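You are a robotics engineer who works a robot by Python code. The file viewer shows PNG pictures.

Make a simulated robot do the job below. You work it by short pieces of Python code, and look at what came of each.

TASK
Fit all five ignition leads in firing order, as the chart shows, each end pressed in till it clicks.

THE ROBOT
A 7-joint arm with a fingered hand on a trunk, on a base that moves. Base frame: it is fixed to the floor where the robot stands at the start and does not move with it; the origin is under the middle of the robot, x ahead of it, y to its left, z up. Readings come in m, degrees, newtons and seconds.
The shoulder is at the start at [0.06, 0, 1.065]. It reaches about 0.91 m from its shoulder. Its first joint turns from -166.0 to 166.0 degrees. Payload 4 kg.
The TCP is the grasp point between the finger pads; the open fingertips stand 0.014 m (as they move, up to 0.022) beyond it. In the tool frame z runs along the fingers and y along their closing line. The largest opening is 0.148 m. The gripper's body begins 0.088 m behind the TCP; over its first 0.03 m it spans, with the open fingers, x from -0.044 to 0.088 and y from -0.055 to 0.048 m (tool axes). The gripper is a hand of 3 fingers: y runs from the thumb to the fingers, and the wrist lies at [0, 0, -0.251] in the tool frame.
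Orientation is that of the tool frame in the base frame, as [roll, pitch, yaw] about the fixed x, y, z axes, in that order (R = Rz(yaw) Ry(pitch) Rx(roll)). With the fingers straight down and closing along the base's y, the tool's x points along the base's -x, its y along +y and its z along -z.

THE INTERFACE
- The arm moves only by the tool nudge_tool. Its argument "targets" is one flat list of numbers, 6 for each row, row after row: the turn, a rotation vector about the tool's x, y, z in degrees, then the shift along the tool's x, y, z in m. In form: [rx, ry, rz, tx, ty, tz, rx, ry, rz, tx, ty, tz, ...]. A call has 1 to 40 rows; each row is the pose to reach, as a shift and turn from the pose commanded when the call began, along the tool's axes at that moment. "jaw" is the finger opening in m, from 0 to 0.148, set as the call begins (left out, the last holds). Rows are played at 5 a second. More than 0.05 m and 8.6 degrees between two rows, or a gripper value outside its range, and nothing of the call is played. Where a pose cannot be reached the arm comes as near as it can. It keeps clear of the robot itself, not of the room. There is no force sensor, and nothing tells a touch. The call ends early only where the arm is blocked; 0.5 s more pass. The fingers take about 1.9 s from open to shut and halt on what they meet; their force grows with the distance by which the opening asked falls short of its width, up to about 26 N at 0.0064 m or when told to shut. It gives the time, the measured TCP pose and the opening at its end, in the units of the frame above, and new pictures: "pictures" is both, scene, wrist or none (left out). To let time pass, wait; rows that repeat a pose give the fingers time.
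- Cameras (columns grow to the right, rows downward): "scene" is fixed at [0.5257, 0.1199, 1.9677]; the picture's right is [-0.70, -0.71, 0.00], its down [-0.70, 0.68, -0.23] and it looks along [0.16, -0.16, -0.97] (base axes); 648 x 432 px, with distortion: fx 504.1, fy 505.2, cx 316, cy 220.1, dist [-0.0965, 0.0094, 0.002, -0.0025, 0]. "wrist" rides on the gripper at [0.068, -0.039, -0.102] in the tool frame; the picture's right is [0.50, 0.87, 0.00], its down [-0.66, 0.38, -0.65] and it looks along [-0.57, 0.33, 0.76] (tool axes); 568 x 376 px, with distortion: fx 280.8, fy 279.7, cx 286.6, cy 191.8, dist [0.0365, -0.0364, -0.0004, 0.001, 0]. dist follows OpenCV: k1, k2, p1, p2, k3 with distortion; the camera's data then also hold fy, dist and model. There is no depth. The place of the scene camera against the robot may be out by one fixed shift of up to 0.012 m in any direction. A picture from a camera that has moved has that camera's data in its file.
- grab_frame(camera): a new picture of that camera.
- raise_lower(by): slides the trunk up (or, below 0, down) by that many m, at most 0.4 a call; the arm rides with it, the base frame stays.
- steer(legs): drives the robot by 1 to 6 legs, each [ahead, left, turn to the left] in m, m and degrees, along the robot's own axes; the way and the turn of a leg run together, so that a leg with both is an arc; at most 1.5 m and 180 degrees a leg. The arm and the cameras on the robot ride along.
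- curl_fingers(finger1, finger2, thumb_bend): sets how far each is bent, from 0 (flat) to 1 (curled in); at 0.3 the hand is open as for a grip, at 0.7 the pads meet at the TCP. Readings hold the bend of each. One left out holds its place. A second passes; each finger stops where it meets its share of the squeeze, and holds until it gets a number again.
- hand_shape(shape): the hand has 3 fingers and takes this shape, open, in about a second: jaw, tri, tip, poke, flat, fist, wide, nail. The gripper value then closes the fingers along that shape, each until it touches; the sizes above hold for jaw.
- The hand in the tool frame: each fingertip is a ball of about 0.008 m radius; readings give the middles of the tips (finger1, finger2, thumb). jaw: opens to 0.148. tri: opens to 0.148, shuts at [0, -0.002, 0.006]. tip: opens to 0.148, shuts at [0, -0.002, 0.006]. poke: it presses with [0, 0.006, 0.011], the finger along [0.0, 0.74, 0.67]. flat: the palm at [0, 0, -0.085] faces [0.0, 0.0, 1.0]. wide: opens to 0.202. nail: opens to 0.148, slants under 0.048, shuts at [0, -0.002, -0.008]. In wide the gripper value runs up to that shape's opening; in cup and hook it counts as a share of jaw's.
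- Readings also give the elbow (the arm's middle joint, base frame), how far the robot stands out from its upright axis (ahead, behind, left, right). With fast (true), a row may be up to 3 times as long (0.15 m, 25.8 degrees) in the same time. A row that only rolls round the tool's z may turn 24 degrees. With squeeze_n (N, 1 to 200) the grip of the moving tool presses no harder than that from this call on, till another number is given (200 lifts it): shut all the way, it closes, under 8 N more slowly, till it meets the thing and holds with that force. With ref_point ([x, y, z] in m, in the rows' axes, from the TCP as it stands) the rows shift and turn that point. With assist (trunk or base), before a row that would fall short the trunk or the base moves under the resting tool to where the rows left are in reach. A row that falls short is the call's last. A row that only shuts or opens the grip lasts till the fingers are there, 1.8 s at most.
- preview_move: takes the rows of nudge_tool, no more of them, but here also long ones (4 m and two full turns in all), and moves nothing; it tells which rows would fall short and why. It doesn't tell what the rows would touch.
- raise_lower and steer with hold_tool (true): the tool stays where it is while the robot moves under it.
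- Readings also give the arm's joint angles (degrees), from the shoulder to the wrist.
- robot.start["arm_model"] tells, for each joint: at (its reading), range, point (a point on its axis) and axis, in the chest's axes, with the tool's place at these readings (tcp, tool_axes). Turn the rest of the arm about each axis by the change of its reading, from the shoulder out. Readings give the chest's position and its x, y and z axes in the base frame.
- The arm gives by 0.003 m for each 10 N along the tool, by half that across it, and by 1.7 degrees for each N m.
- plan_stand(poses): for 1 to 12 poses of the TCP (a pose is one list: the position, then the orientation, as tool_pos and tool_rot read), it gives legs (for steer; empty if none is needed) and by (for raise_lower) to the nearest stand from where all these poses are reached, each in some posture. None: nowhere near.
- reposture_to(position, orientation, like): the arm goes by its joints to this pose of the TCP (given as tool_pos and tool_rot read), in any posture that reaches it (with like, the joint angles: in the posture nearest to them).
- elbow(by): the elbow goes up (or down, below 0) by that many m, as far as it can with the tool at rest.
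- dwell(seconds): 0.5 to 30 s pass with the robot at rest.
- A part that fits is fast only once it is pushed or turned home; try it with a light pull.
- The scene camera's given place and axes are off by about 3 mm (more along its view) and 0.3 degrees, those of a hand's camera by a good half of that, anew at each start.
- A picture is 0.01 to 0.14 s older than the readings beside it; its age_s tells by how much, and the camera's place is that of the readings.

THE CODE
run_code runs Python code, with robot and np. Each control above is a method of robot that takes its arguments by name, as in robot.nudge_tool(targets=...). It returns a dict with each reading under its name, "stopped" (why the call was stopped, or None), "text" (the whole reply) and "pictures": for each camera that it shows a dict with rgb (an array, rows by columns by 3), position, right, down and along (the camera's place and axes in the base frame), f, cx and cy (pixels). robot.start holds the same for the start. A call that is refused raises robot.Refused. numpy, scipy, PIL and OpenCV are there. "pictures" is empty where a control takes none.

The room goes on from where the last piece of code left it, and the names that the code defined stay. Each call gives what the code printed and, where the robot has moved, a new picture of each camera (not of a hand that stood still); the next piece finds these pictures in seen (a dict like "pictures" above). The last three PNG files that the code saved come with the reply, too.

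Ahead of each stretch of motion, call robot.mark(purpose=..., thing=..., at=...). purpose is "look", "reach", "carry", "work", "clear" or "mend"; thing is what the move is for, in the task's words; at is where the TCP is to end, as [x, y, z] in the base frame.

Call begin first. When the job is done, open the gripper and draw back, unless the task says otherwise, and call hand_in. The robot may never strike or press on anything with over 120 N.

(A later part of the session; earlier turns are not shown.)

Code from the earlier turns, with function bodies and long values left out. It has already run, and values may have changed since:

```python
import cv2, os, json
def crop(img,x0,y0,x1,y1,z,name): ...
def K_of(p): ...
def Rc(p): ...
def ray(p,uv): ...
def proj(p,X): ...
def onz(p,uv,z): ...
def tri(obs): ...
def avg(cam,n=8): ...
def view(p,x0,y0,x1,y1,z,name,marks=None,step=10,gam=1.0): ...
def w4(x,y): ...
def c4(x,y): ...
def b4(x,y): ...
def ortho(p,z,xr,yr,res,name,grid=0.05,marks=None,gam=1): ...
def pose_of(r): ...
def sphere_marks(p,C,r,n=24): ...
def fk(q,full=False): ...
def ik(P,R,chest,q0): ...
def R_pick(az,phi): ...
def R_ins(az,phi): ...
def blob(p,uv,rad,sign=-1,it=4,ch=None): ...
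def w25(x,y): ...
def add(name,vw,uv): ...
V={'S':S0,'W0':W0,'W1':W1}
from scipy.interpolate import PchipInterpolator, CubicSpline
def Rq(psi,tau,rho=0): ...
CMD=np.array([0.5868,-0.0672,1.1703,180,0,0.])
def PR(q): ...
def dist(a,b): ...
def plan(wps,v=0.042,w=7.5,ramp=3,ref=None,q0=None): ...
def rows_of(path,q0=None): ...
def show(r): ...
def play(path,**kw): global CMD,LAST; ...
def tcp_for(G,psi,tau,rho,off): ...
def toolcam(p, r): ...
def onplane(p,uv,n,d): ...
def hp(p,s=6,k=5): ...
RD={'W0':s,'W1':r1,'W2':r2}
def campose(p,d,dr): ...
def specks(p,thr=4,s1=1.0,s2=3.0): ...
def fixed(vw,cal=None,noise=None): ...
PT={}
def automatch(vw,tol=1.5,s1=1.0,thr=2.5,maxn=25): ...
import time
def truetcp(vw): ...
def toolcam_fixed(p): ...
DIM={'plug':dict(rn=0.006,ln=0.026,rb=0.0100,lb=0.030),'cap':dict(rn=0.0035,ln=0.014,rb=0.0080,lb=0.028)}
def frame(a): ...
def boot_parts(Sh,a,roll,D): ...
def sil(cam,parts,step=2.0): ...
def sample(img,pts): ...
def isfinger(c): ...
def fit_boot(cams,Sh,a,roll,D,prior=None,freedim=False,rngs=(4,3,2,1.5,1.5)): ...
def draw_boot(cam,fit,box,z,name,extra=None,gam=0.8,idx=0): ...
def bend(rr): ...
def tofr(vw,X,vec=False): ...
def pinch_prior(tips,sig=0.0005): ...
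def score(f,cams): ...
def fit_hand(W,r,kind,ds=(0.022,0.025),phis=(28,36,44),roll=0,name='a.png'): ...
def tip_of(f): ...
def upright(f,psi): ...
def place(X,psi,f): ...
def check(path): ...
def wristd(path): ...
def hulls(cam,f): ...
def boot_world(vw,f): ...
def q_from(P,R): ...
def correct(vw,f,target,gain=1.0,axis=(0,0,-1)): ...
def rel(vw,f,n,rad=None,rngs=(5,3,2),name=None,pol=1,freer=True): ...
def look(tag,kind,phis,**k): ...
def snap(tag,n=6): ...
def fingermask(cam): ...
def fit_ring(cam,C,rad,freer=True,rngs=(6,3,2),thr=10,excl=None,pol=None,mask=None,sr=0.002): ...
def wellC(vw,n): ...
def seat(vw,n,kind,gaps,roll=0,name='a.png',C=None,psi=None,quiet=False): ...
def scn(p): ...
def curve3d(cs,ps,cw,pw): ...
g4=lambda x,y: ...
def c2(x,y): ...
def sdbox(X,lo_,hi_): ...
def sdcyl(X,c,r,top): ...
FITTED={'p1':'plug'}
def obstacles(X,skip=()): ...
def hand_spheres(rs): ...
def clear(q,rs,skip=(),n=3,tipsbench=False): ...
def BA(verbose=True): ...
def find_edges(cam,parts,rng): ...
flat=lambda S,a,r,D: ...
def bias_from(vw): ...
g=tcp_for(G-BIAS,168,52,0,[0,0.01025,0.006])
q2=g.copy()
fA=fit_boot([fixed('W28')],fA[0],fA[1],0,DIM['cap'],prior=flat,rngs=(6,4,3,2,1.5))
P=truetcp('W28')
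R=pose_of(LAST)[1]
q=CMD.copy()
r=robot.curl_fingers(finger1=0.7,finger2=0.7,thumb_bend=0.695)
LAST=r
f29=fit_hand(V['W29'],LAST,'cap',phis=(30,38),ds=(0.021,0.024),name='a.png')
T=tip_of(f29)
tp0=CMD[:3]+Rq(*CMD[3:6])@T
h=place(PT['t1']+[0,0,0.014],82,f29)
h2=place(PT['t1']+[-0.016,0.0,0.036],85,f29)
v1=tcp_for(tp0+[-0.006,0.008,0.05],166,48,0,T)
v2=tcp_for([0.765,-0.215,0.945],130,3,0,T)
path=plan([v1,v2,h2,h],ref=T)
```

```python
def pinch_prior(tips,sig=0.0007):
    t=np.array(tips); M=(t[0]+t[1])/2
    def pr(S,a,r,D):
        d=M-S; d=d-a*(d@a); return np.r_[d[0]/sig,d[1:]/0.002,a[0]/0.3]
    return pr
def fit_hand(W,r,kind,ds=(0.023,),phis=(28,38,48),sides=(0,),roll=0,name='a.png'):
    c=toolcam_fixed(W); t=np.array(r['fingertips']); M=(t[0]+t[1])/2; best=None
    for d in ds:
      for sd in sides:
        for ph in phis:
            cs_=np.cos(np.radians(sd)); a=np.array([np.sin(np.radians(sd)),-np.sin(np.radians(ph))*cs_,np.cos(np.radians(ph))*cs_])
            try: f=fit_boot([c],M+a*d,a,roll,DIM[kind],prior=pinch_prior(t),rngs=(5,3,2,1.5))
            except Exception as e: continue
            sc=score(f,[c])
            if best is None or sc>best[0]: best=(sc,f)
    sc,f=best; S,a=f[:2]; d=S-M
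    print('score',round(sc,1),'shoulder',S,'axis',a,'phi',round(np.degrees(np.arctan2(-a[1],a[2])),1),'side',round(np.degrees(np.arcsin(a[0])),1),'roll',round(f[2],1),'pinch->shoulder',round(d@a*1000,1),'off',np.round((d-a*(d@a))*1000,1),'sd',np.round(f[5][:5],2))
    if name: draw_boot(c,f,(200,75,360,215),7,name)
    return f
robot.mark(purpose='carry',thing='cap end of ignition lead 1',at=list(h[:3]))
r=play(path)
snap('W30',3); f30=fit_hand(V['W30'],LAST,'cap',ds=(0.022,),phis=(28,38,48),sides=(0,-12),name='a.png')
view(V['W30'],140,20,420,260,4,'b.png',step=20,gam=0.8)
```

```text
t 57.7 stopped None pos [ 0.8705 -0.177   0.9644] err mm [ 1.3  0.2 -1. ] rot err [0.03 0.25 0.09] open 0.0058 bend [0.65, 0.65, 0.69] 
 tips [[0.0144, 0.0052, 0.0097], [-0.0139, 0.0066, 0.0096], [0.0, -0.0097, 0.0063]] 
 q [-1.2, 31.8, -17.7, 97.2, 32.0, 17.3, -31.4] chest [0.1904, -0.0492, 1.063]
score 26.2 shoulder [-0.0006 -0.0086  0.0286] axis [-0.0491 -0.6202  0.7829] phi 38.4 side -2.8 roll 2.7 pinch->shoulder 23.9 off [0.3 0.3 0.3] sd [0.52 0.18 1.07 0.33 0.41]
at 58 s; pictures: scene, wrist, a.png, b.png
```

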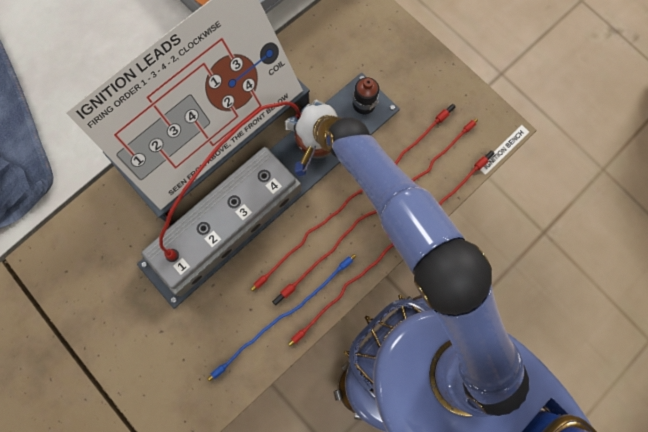

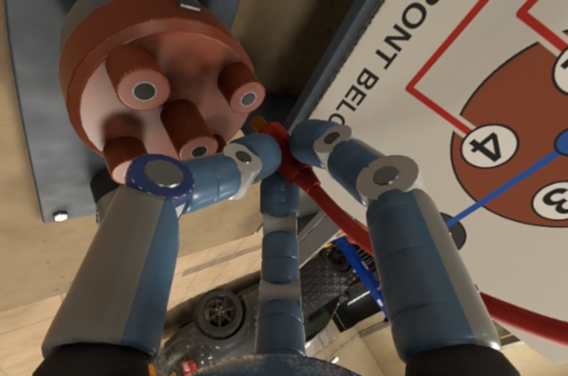

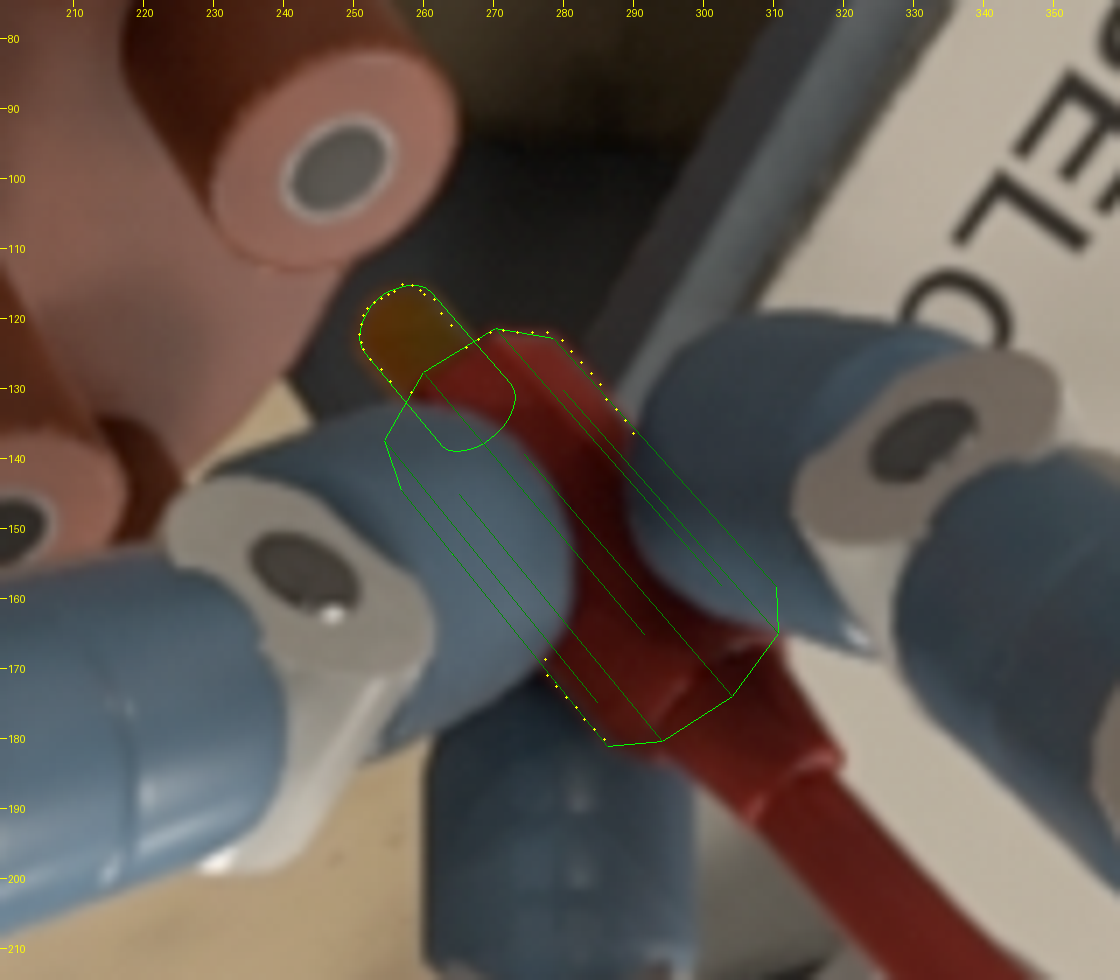

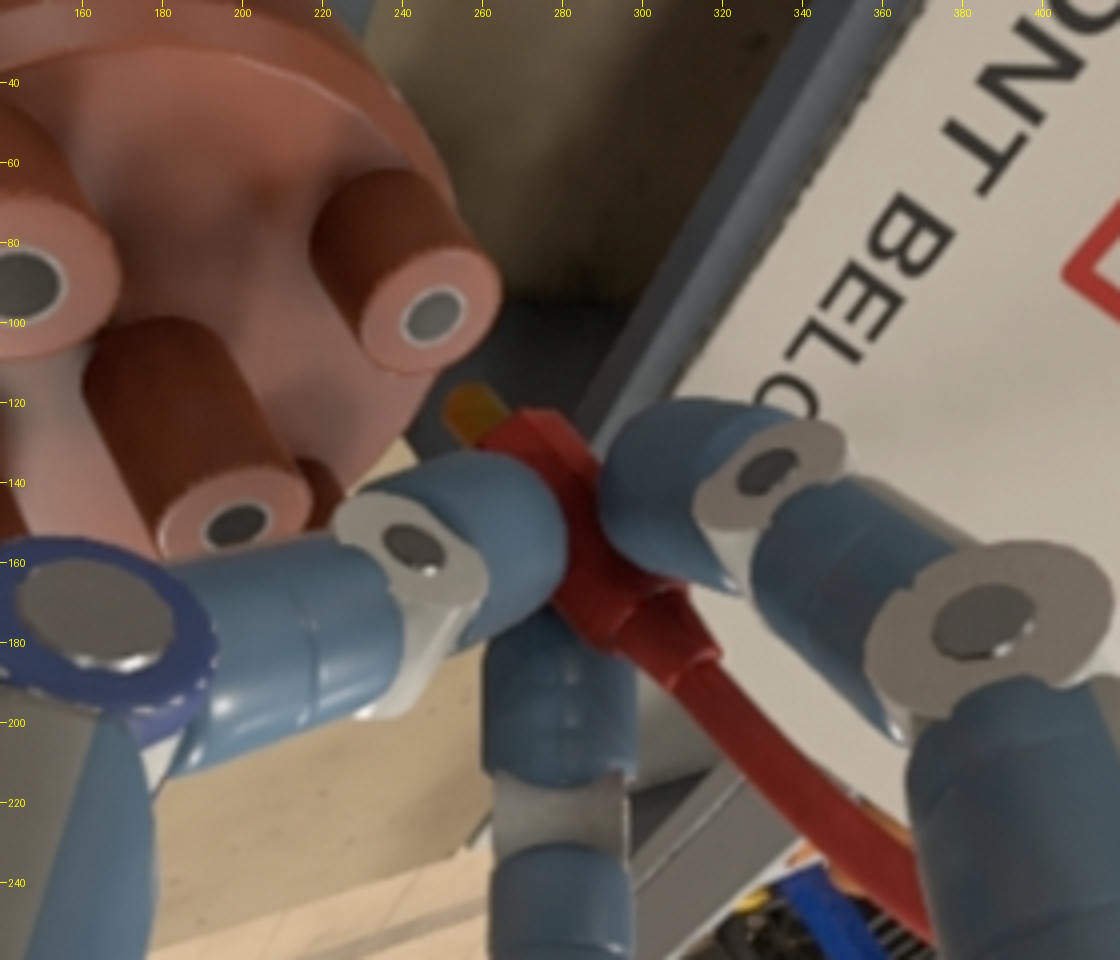

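```python
snap('W30',10)
def towerC(vw,n,rngs=(4,2.5,1.5),excl=None,freer=True):
    c=fixed(vw); C,rd,Y=fit_ring(c,PT[n],0.0038,freer=freer,pol=1,rngs=rngs,thr=8,excl=excl,sr=0.0005); return C,rd,Y
mk=[]
for n in('t1','t2','tc'):
    C,rd,Y=towerC('W30',n); print(n,np.round((C-PT[n])*1000,1),rd,len(Y)); mk+=list(Y); add(n,'W30',proj(fixed('W30'),C))
view(V['W30'],120,60,280,180,7,'b.png',marks=mk)
BA()
def pinch_prior2(tips,d0,sig=0.0006):
    t=np.array(tips); M=(t[0]+t[1])/2
    def pr(S,a,r,D):
        d=S-M; l=d@a; d=d-a*l; return np.r_[(d[0]-0.0003)/sig,d[1:]/0.0015,a[0]/0.3,(l-d0)/0.0006]
    return pr
def refit(vw,f,d0,name='a.png'):
    c=toolcam_fixed(V[vw]); t=np.array(RD[vw]['fingertips']); M=(t[0]+t[1])/2
    f=fit_boot([c],f[0],f[1],f[2],f[3],prior=pinch_prior2(t,d0),rngs=(3,2,1.5)); S,a=f[:2]; d=S-M
    print('score',round(score(f,[c]),1),'shoulder',S,'phi',round(np.degrees(np.arctan2(-a[1],a[2])),1),'side',round(np.degrees(np.arcsin(a[0])),1),'roll',round(f[2],1),'pinch->shoulder',round(d@a*1000,1),'off',np.round((d-a*(d@a))*1000,1),'sd',np.round(f[5][:5],2))
    if name: draw_boot(c,f,(200,75,360,215),7,name,gam=0.6)
    return f
f30=refit('W30',f30,0.022)
tp,ax=boot_world('W30',f30); print(np.round((tp-PT['t1'])*1000,1),ax,truetcp('W30')-CMD[:3])
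```

```text
t1 [-0.4 -0.3  0. ] 0.003988237731003041 90
t2 [-0.1 -0.4  0. ] 0.004164097918545762 90
tc [-0.3 -0.2  0. ] 0.0039617300077875554 90
{'sd': array([-2.3,  0.5, -4.5]), 'sr': array([ 0. , -0.5, -1.8]), 'wd': array([ 0.3,  1.6, -1.8]), 'wr': array([-2.8, -0.3, -3.8]), 'zb': np.float64(801.8)} cost 29.973805149515155
S 64 rms 0.11 [0. 0. 0. 0. 0. 0.] []
W0 37 rms 0.11 [ 0.3  0.  -0.4  0.1 -0.1  0.2] []
W1 32 rms 0.12 [-0.2 -0.5  0.4 -0.5 -0.2  0.8] []
W2 18 rms 0.07 [-0.2 -0.2 -0.3  0.1 -0.2  0. ] []
W3 7 rms 0.07 [-0.3 -0.4  0.3 -0.1 -0.   0.3] []
W7 6 rms 0.07 [ 0.9  0.3  0.6 -0.3 -0.3 -0.3] []
W21 8 rms 0.05 [-0.2  0.4  0.6  0.  -0.1 -0.5] []
W22 7 rms 0.11 [-0.4  0.2 -1.3  0.9  0.7 -0.2] []
W30 3 rms 0.01 [ 0.1  0.2  0.1  0.  -0.   0. ] []
p1 [0.8648 0.2199 0.8979]
p2 [0.8622 0.1323 0.8978]
p3 [0.8592 0.0444 0.8978]
p4 [ 0.8563 -0.0435  0.8978]
t1 [ 0.8788 -0.1778  0.9123]
t4 [ 0.8236 -0.2303  0.9123]
t2 [ 0.8252 -0.1762  0.9123]
tc [ 0.8511 -0.2037  0.9243]
score 25.4 shoulder [ 0.     -0.0088  0.0271] phi 37.8 side -3.6 roll 2.1 pinch->shoulder 22.8 off [ 1.2 -0.7 -0.5] sd [0.32 0.13 0.63 0.31 0.39]
[-1.1 -3.  13.2] [-0.0287 -0.0987 -0.9947] [-0.0002 -0.0002 -0.0006]
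at 58 s; pictures: b.png, a.png
```

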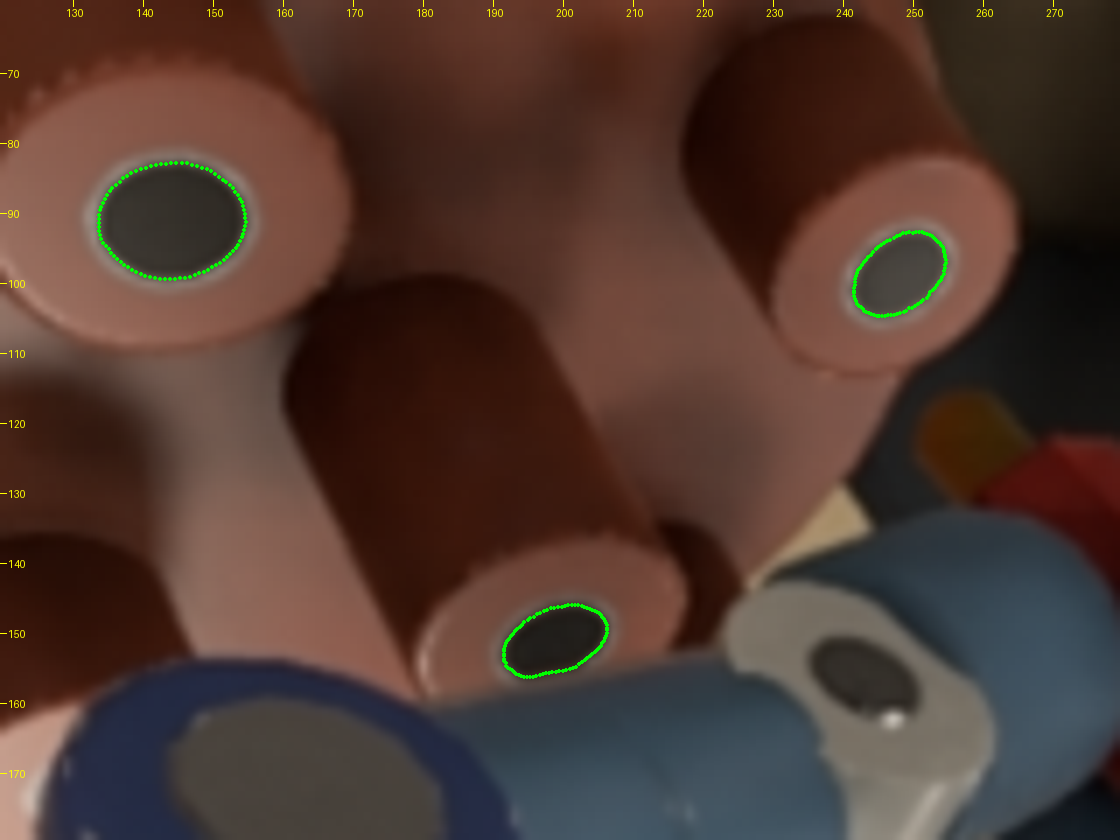

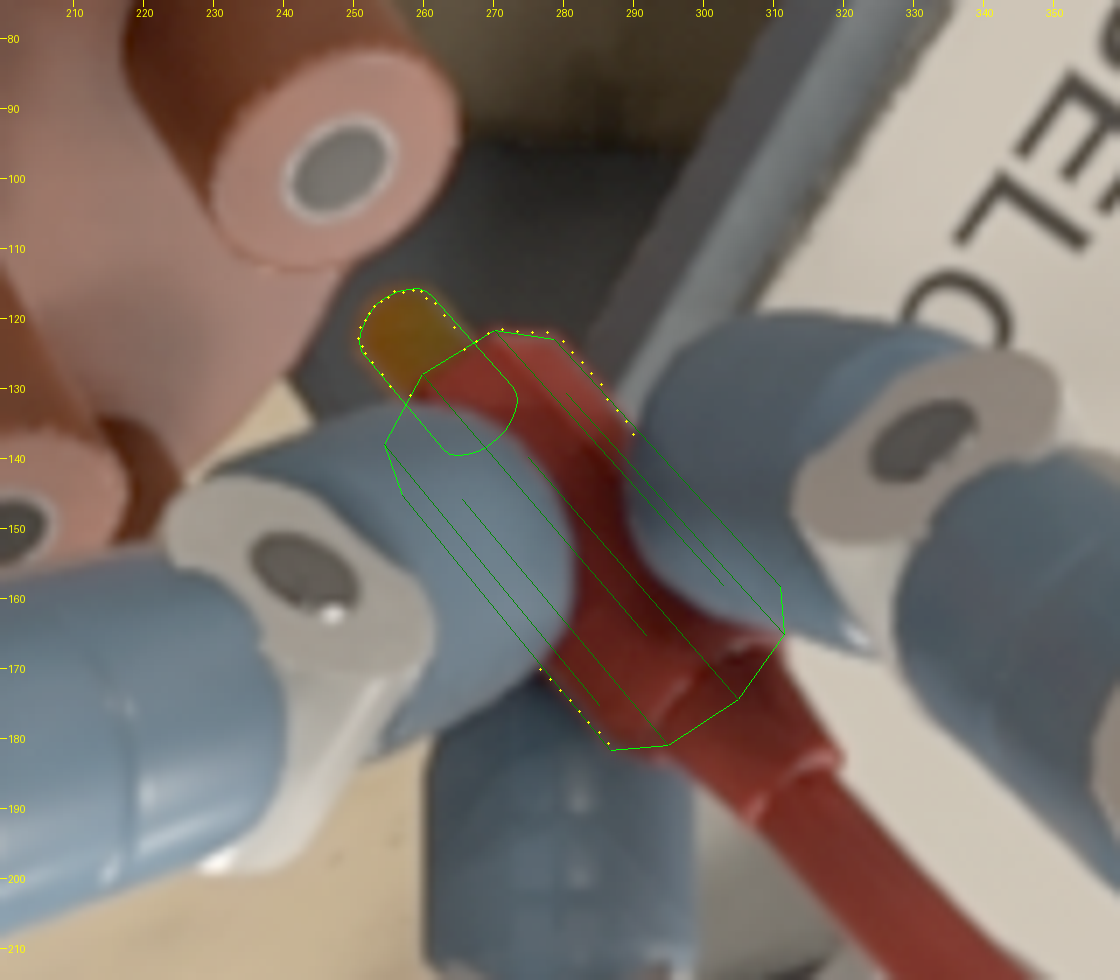

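```python
q=correct('W30',f30,PT['t1']+[0,0,0.0025],gain=1.0); print(q,clear(q+[0,0,-0.015,0,0,0],(0.015,0.015,0.010),skip=('t1',)))
r=play(plan([q],ref=tip_of(f30),v=0.008,w=4,ramp=2))
snap('W31',8); f31=refit('W31',f30,0.022,name='b.png')
def relT(vw,f,n,name='a.png'):
    c=fixed(vw); ex=hulls(toolcam_fixed(V[vw]),f)
    C,rd,Y=fit_ring(c,PT[n],0.004,freer=False,pol=1,rngs=(3,2,1.5),thr=8,excl=ex)
    tp,ax=boot_world(vw,f)
    print(n,'ring n',len(Y),'tip-socket mm',np.round((tp-C)*1000,1),'by map',np.round((tp-PT[n])*1000,1),'axis',ax,'lag',np.round((truetcp(vw)-CMD[:3])*1000,1))
    u=proj(c,C).astype(int); view(V[vw],u[0]-45,max(u[1]-40,0),u[0]+65,u[1]+70,9,name,marks=list(Y)+[proj(c,C),proj(c,tp)],gam=0.6)
    return tp,ax,C
o=relT('W31',f31,'t1')
```

```text
[  0.8692  -0.178    0.9546  82.0106 -37.9892  -3.6421] [(9.0, 'tc', 'th0'), (10.6, 't2', 'th0'), (26.4, 'dist', 'th0')]
t 58.8 stopped None pos [ 0.8683 -0.178   0.954 ] err mm [-0.9  0.  -0.6] rot err [-0.14  0.01 -0.01] open 0.0057 bend [0.65, 0.65, 0.69] 
 tips [[0.0144, 0.0052, 0.0097], [-0.0139, 0.0066, 0.0096], [0.0, -0.0097, 0.0063]] 
 q [9.8, 31.8, -6.2, 98.4, 38.8, 15.4, -39.1] chest [0.1906, -0.0493, 1.063]
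score 24.2 shoulder [ 0.0002 -0.0086  0.0267] phi 38.9 side -3.4 roll 3.2 pinch->shoulder 22.4 off [ 1.2 -0.5 -0.3] sd [0.31 0.14 0.62 0.33 0.44]
t1 ring n 57 tip-socket mm [-0.1  0.2  3.4] by map [-0.5 -0.   3.4] axis [-0.0146  0.0046 -0.9999] lag [-0.5 -0.3 -0.2]
at 59 s; pictures: scene, wrist, b.png, a.png
```

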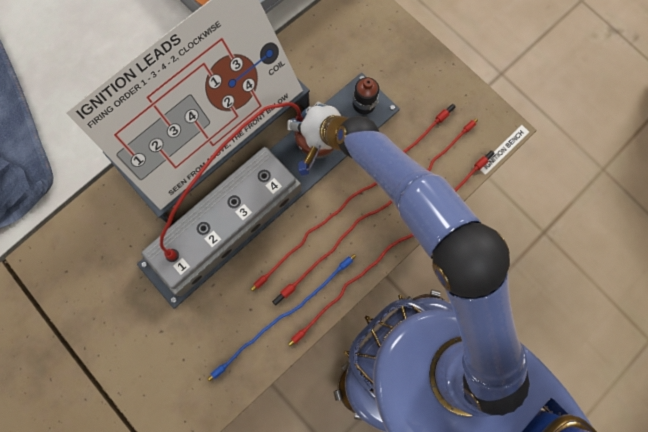

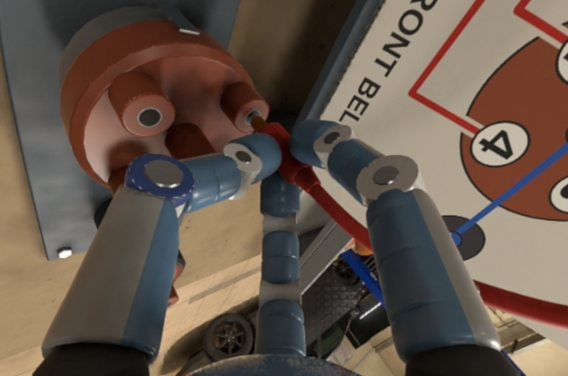

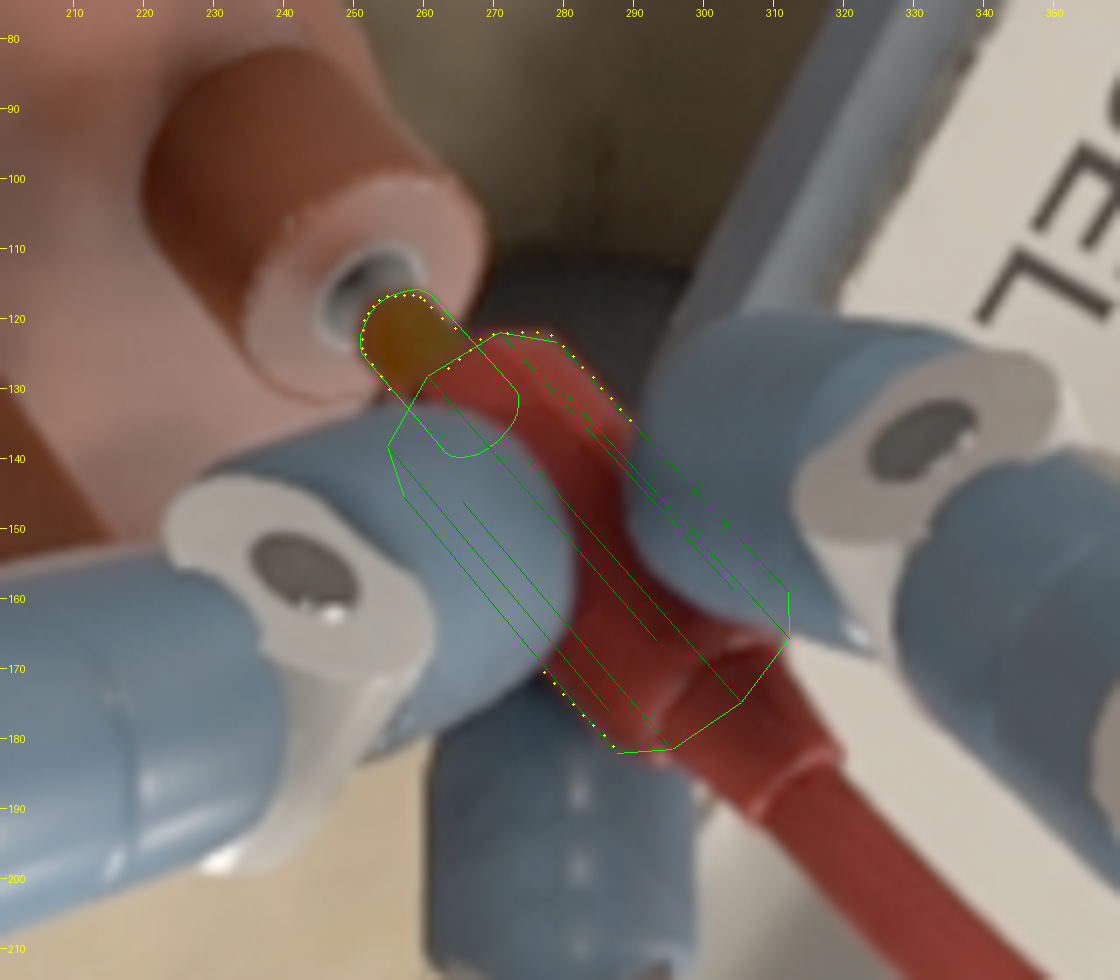

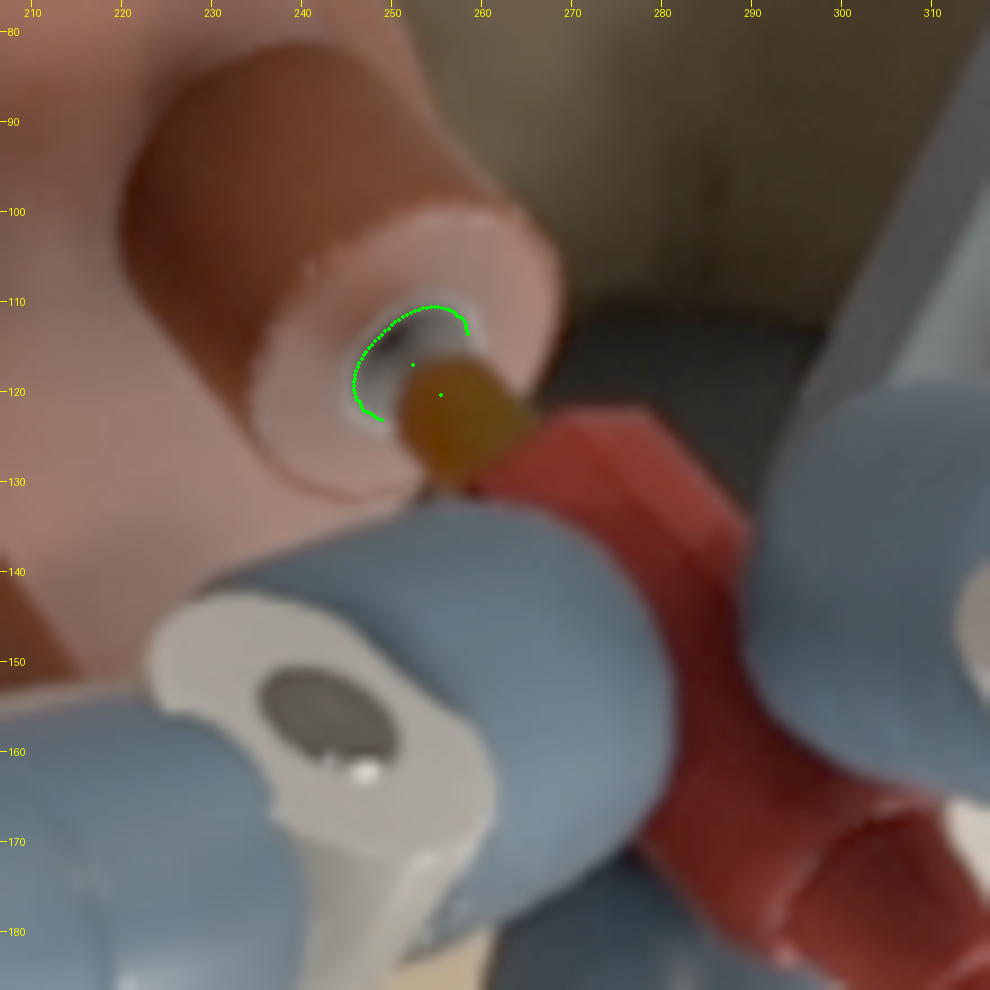

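```python
def hdir(q=None):
    ps=np.radians((CMD if q is None else q)[3]); return np.array([np.sin(ps),-np.cos(ps),0])
robot.mark(purpose='work',thing='cap end of lead 1 into tower 1',at=list(CMD[:3]+[0,0,-0.016]))
q0=CMD.copy(); q0[:3]+=[0.0002,-0.0001,0]; Z0=q0.copy()
r=play([q0+np.r_[-hdir()*l+[0,0,-d],0,0,0] for d,l in((0.002,0),(0.005,0),(0.009,0),(0.013,0.0003),(0.017,0.001))])
def state(tag,n,f,name='a.png'):
    snap(tag,5); c=fixed(tag); P=truetcp(tag); R=pose_of(LAST)[1]; t=np.array(LAST['fingertips']); M=P+R@((t[0]+t[1])/2)
    print('lag',np.round((P-CMD[:3])*1000,1),'pinch-mouth',np.round((M-PT[n])*1000,1))
    u=proj(c,PT[n]).astype(int); view(V[tag],u[0]-50,max(u[1]-45,0),u[0]+70,u[1]+75,8,name,gam=0.6)
state('W32','t1',f31)
```

```text
t 60.3 stopped None pos [ 0.8685 -0.1789  0.9425] err mm [ 0.1 -0.9  4.9] rot err [-0.21 -0.48 -0.14] open 0.007 bend [0.64, 0.65, 0.69] 
 tips [[0.0139, 0.007, 0.0098], [-0.0119, 0.0086, 0.01], [0.0, -0.0097, 0.0063]] 
 q [12.5, 32.9, -2.7, 99.4, 40.2, 12.5, -41.7] chest [0.1899, -0.0491, 1.0631]
lag [-1.6 -0.8  4.5] pinch-mouth [ 0.3 -1.5 26.9]
at 60 s; pictures: scene, wrist, a.png
```

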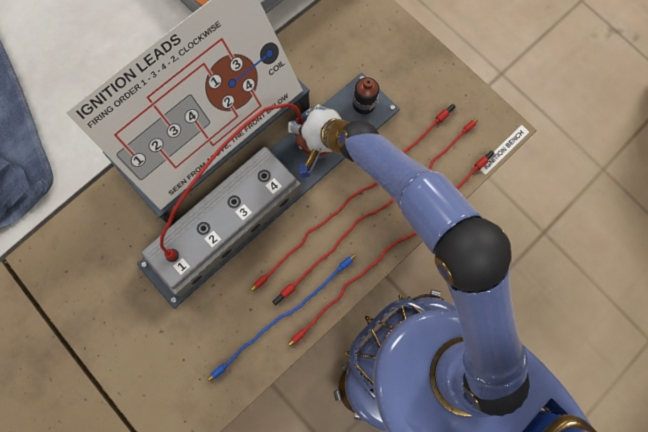

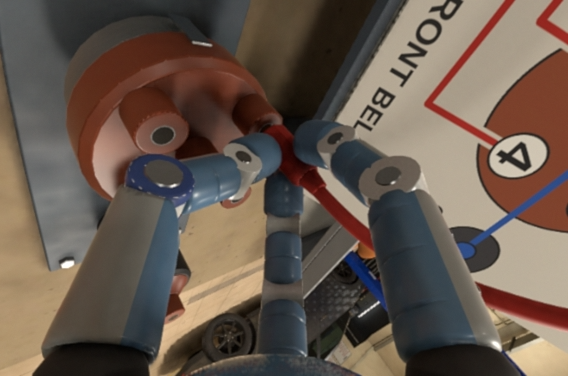

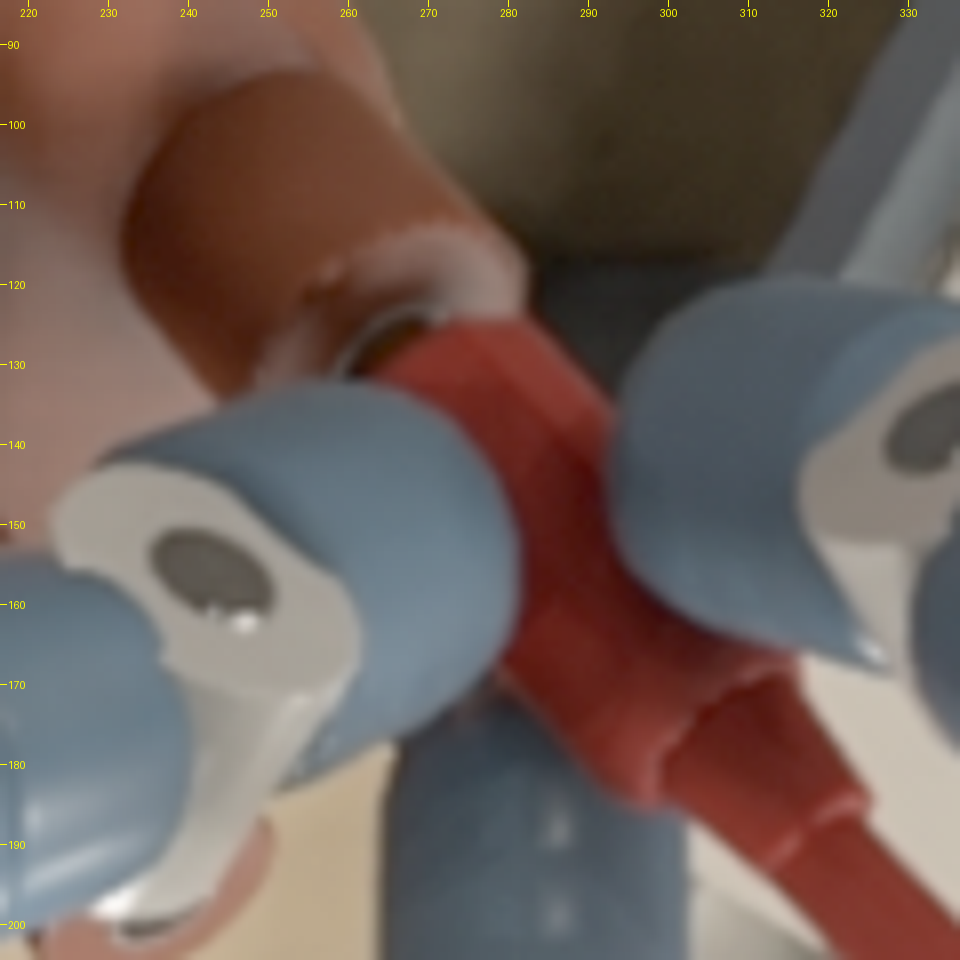

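```python
r=play([Z0+np.r_[-hdir()*l+[0,0,-d],0,0,0] for d,l in((0.021,0.0015),(0.025,0.002))])
state('W33','t1',f31)
```

```text
t 61.3 stopped None pos [ 0.8668 -0.1773  0.9364] err mm [-0.6  0.6  6.8] rot err [-0.24 -0.68 -0.05] open 0.0089 bend [0.63, 0.64, 0.69] 
 tips [[0.0142, 0.0094, 0.0095], [-0.0118, 0.011, 0.0102], [0.0, -0.0097, 0.0063]] 
 q [14.0, 33.2, -0.8, 100.1, 40.8, 11.1, -43.0] chest [0.1888, -0.0494, 1.0638]
lag [-0.4 -0.3  6.3] pinch-mouth [ 2.4 -1.  22.3]
at 62 s; pictures: scene, wrist, a.png
```

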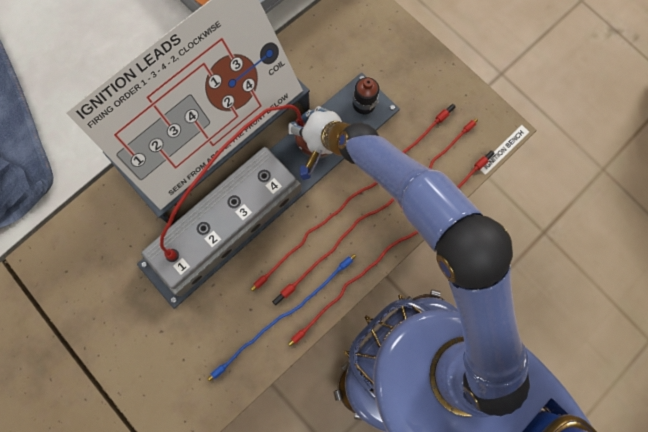

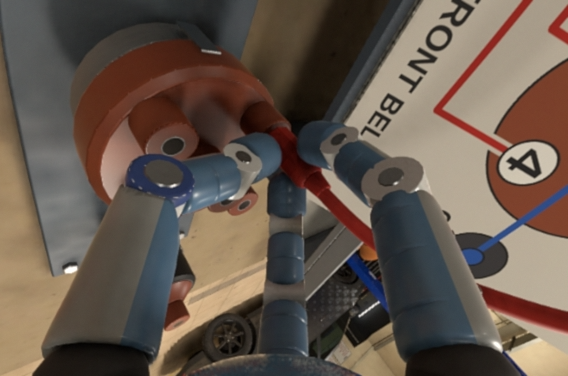

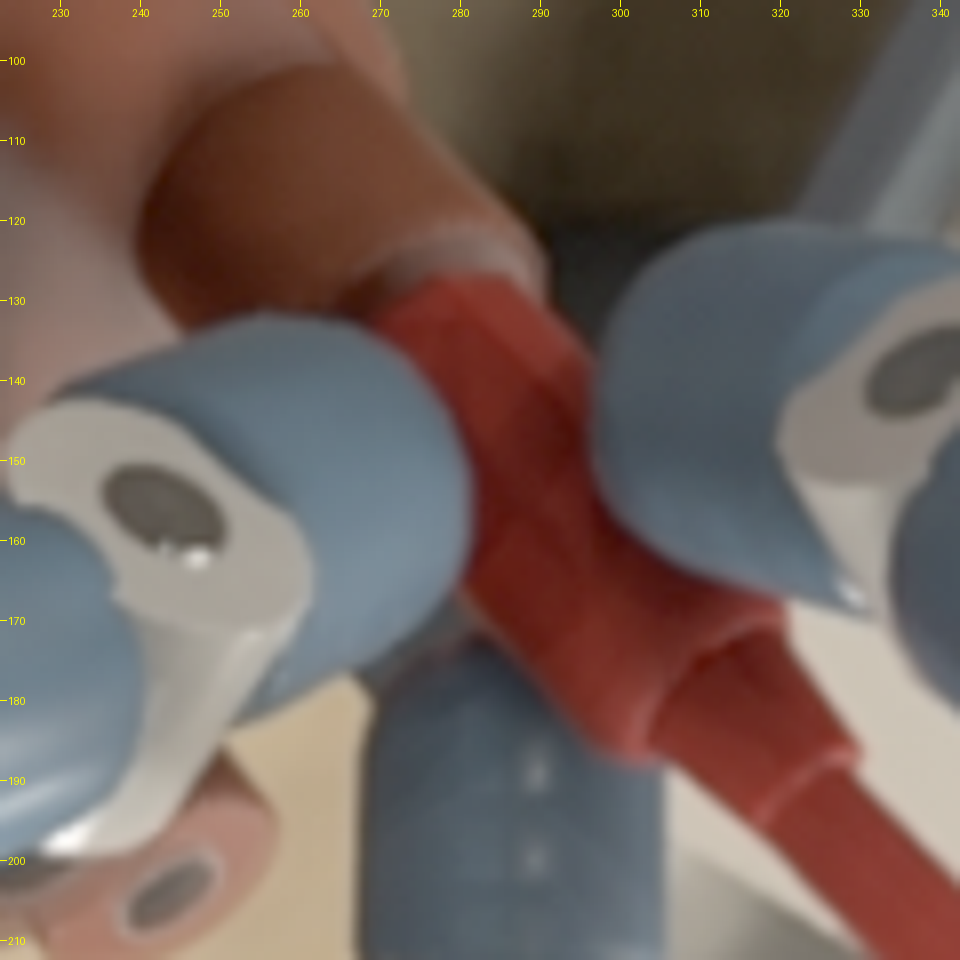

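```python
r=play([Z0+np.r_[-hdir()*l+[0,0,-d],0,0,0] for d,l in((0.028,0.003),)])
state('W34','t1',f31)
robot.mark(purpose='work',thing='light pull on the cap end in tower 1',at=list(Z0[:3]+[0,0,-0.012]))
r=play([Z0+np.r_[-hdir()*l+[0,0,-d],0,0,0] for d,l in((0.022,0.002),(0.016,0.0005),(0.0125,-0.0005))])
state('W35','t1',f31,'b.png')
```

```text
t 62.1 stopped None pos [ 0.8657 -0.1789  0.9345] err mm [-0.7 -1.2  7.9] rot err [-0.24 -0.68 -0.05] open 0.0089 bend [0.63, 0.64, 0.69] 
 tips [[0.0142, 0.0094, 0.0095], [-0.0118, 0.011, 0.0102], [0.0, -0.0097, 0.0063]] 
 q [14.5, 33.4, -0.2, 100.3, 40.9, 10.6, -43.3] chest [0.189, -0.0494, 1.0638]
lag [-0.2 -0.5  7.9] pinch-mouth [ 1.6 -1.1 20.9]
t 63.0 stopped None pos [ 0.8708 -0.1783  0.939 ] err mm [ 0.9 -0.1 -3.1] rot err [-0.21  0.22  0.  ] open 0.0048 bend [0.65, 0.65, 0.69] 
 tips [[0.0141, 0.003, 0.0101], [-0.0133, 0.0045, 0.0098], [0.0, -0.0097, 0.0063]] 
 q [11.6, 33.2, -3.8, 98.7, 39.4, 13.6, -40.6] chest [0.1917, -0.0474, 1.0635]
lag [ 0.7  0.2 -2.3] pinch-mouth [ 0.9 -0.7 21.9]
at 63 s; pictures: scene, wrist, a.png, b.png
```

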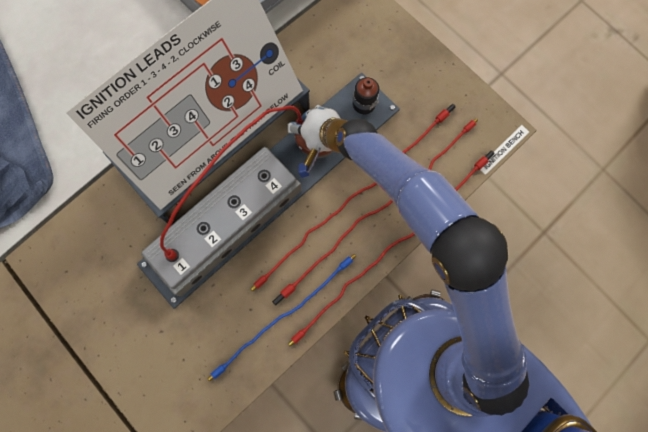

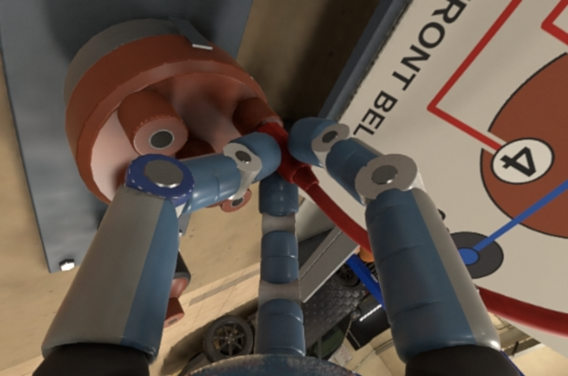

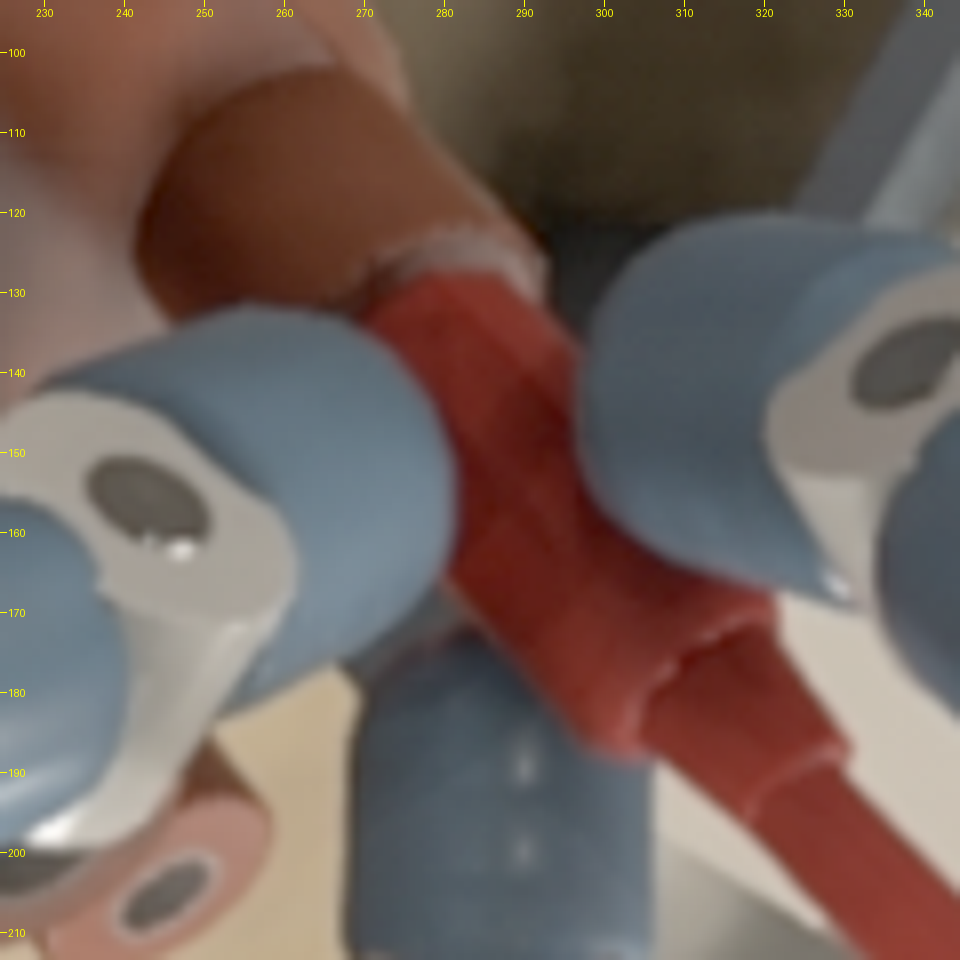

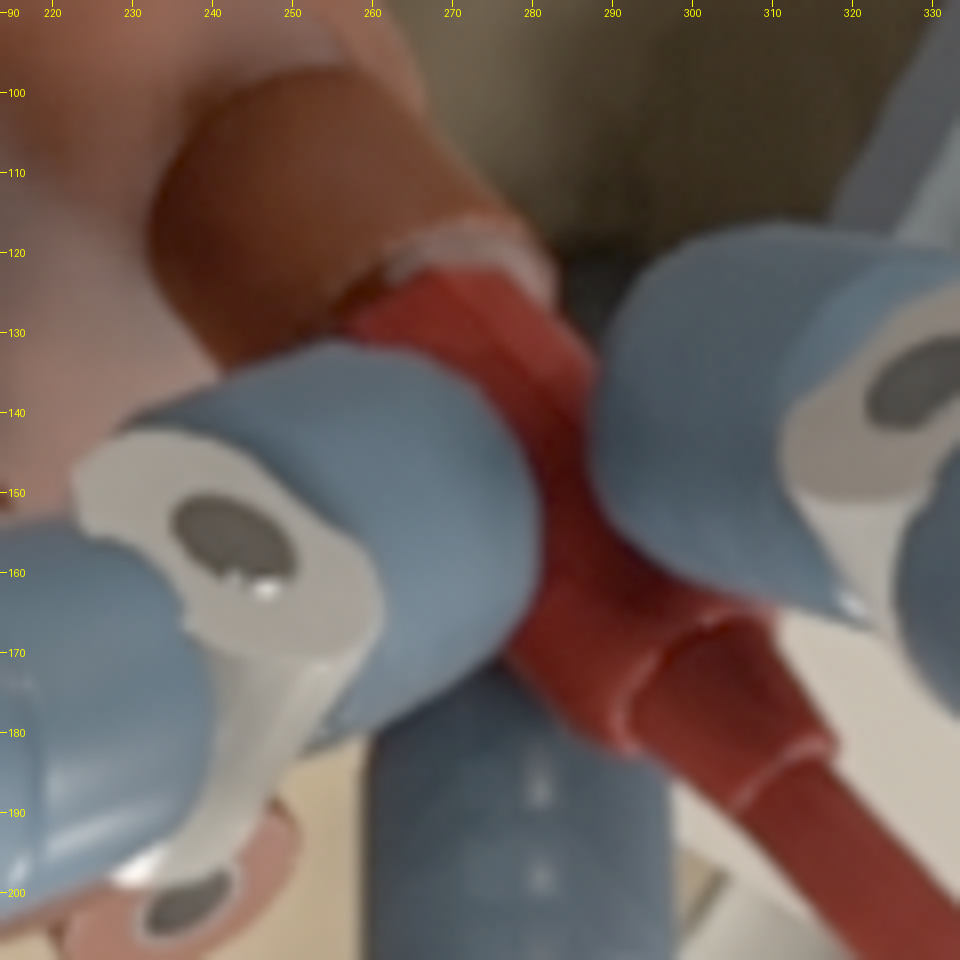

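```python
print(os.cpu_count())
FITTED['t1']='cap'
q=Z0+[0,0,-0.0135,0,0,0]
for rr in(0.02,0.023,0.026): print(rr,clear(q,(rr,)*3,skip=('t1','boot t1')))
from scipy.optimize import minimize
NSEG=22
class Rod:
    """nodes 0,1 = boot A (shoulder, rear); the last two = boot B"""
    def __init__(s,Lc,ell,X):
        s.l=np.r_[0.042,np.full(NSEG,Lc/NSEG),0.042]; s.ell=ell; s.X=X.copy(); s.th=0.; s.mu=0.6
        s.m=np.r_[0.06,0.06,np.zeros(NSEG-1),0.06,0.06]; s.m[1:-1]+=Lc/NSEG; s.m[1]-=Lc/NSEG/2; s.m[-2]-=Lc/NSEG/2
        s.vor=np.r_[s.l[1]/2,s.l[1:-2],s.l[1]/2]; s.Lc=Lc
    def twist(s,T,u0,u1):
        u=u0.copy()
        for a,b in zip(T[:-1],T[1:]): u=u-(u@b)/(1+a@b)*(a+b)
        th=np.arctan2(np.cross(u,u1)@T[-1],u@u1); return th+2*np.pi*np.round((s.th-th)/(2*np.pi))
    def sdf(s,X):
        D=np.min(list(obstacles(X,skip=s.skip).values()),0); return D-0.0035
    def solve(s,A=None,B=None,tw=True,skip=()):
        s.skip=tuple(skip)+tuple('boot '+k for k in FITTED); X0=s.X.copy(); X=s.X.copy(); fr=np.ones(len(X),bool)
        if A is not None: X[0]=A[0];X[1]=A[0]-A[1]*0.042; fr[:2]=False
        if B is not None: X[-1]=B[0];X[-2]=B[0]-B[1]*0.042; fr[-2:]=False
        EI=s.ell**3; kc=60.; Nf=kc*np.maximum(0,-s.sdf(X0))*s.mu; both=A is not None and B is not None and tw
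        def E(x):
            X[fr]=x.reshape(-1,3)*0.01; e=np.diff(X,axis=0); n=np.linalg.norm(e,axis=1); T=e/n[:,None]; G=np.zeros_like(X)
            ks=150.; en=0.5*ks*((n-s.l)**2).sum(); ge=ks*(n-s.l)[:,None]*T
            c=(T[:-1]*T[1:]).sum(1); en+=(EI/s.vor*2*(1-c)/(1+c)).sum(); dc=-EI/s.vor*4/(1+c)**2
            ge[:-1]+=dc[:,None]*(T[1:]-c[:,None]*T[:-1])/n[:-1,None]; ge[1:]+=dc[:,None]*(T[:-1]-c[:,None]*T[1:])/n[1:,None]
            if both:
                th=s.twist(T,A[2],B[2]); GJ=0.8*EI; en+=GJ*th**2/2/s.Lc; kb=2*np.cross(T[:-1],T[1:])/(1+c)[:,None]; k=GJ*th/s.Lc
                ge[:-1]+=k*kb/2/n[:-1,None]; ge[1:]+=k*kb/2/n[1:,None]
            G[1:]+=ge;G[:-1]-=ge; en+=(s.m*X[:,2]).sum(); G[:,2]+=s.m
            Xs=np.vstack([X,X+[1e-5,0,0],X+[0,1e-5,0],X+[0,0,1e-5]]); d=s.sdf(Xs).reshape(4,-1); p=np.maximum(0,-d[0])*fr
            en+=0.5*kc*(p**2).sum(); G-=(kc*p)[:,None]*((d[1:]-d[0])/1e-5).T
            dx=X-X0; q=np.sqrt((dx**2).sum(1)+0.001**2); en+=(Nf*q).sum(); G+=(Nf/q)[:,None]*dx
            return en*100,G[fr].ravel()
        o=minimize(E,X[fr].ravel()*100,jac=True,method='L-BFGS-B',options=dict(maxiter=400,maxcor=30,ftol=1e-11,gtol=1e-5))
        X[fr]=o.x.reshape(-1,3)*0.01; s.X=X; e=np.diff(X,axis=0); s.T=e/np.linalg.norm(e,axis=1)[:,None]
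        if both: s.th=s.twist(s.T,A[2],B[2])
        return o
def straight(SA,SB,Lc,ell):
    l=np.r_[0,np.cumsum(np.r_[0.042,np.full(NSEG,Lc/NSEG),0.042])]; d=np.array(SB)-SA; d/=np.linalg.norm(d); return Rod(Lc,ell,np.array(SA)+np.outer(l,d))
def bootpose(S,psi,tau):
    # tau: 0 = lying level, 90 = upright with the tip down; psi as the hand's
    x=np.array([np.cos(np.radians(psi)),np.sin(np.radians(psi)),0]); n=np.array([-x[1],x[0],0]); t=np.radians(tau)
    return np.array(S,float),n*np.cos(t)-np.array([0,0,1.])*np.sin(t),x
def sweep(rod,keys,end,other=None,skip=(),step=0.025):
    K=np.array(keys,float); u=np.r_[0,np.cumsum([max(np.linalg.norm(b[:3]-a[:3])/step,abs(b[3:]-a[3:]).max()/9) for a,b in zip(K[:-1],K[1:])])]
    f=PchipInterpolator(u,K); H=[]
    for k in f(np.linspace(0,u[-1],int(u[-1])+2)):
        p=bootpose(k[:3],k[3],k[4]); rod.solve(*((p,other) if end==0 else (other,p)),skip=skip); H.append(rod.X.copy())
    return H
t0=time.time()
for ell in(0.10,0.13,0.16):
    rod=straight([0.739,0.4335,0.8047],[0.746,-0.2,0.8047],0.56,ell)
    H=sweep(rod,[[0.739,0.4335,0.8047,0,0],[0.741,0.42,0.87,0,0],[0.745,0.28,0.94,28,39],[0.853,0.22,0.96,65,90],[0.865,0.22,0.898,65,90]],0)
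    print(ell,time.time()-t0,'\n',np.round(rod.X[[3,4,5,6,8,10,12,14,16,18,20,24]].T,3))
```

```text
2
0.02 [(6.2, 't2', 'th0'), (8.7, 'tc', 'th0'), (21.7, 'dist', 'th0')]
0.023 [(4.2, 't2', 'th0'), (8.9, 'tc', 'th0'), (19.9, 'dist', 'th0')]
0.026 [(2.4, 't2', 'th0'), (9.2, 'tc', 'th0'), (18.0, 'dist', 'th0')]
0.1 5.240265607833862 
 [[ 0.839  0.817  0.795  0.777  0.751  0.736  0.728  0.725  0.726  0.728  0.731  0.741]
 [ 0.208  0.197  0.186  0.176  0.155  0.13   0.096  0.051  0.002 -0.049 -0.099 -0.217]
 [ 0.976  0.978  0.97   0.955  0.914  0.872  0.836  0.813  0.804  0.804  0.804  0.804]]
0.13 11.224986553192139 
 [[ 0.85   0.835  0.817  0.8    0.773  0.754  0.742  0.735  0.732  0.731  0.731  0.723]
 [ 0.206  0.19   0.173  0.155  0.122  0.092  0.06   0.024 -0.018 -0.066 -0.115 -0.232]
 [ 0.981  0.991  0.993  0.987  0.96   0.922  0.884  0.849  0.823  0.809  0.804  0.804]]
0.16 20.906251668930054 
 [[ 0.86   0.854  0.846  0.838  0.823  0.809  0.796  0.784  0.772  0.758  0.744  0.709]
 [ 0.204  0.187  0.165  0.142  0.096  0.054  0.017 -0.019 -0.056 -0.096 -0.14  -0.248]
 [ 0.982  0.996  1.004  1.006  0.993  0.966  0.932  0.898  0.866  0.839  0.82   0.801]]
at 63 s; pictures: none, as the robot has not moved
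```

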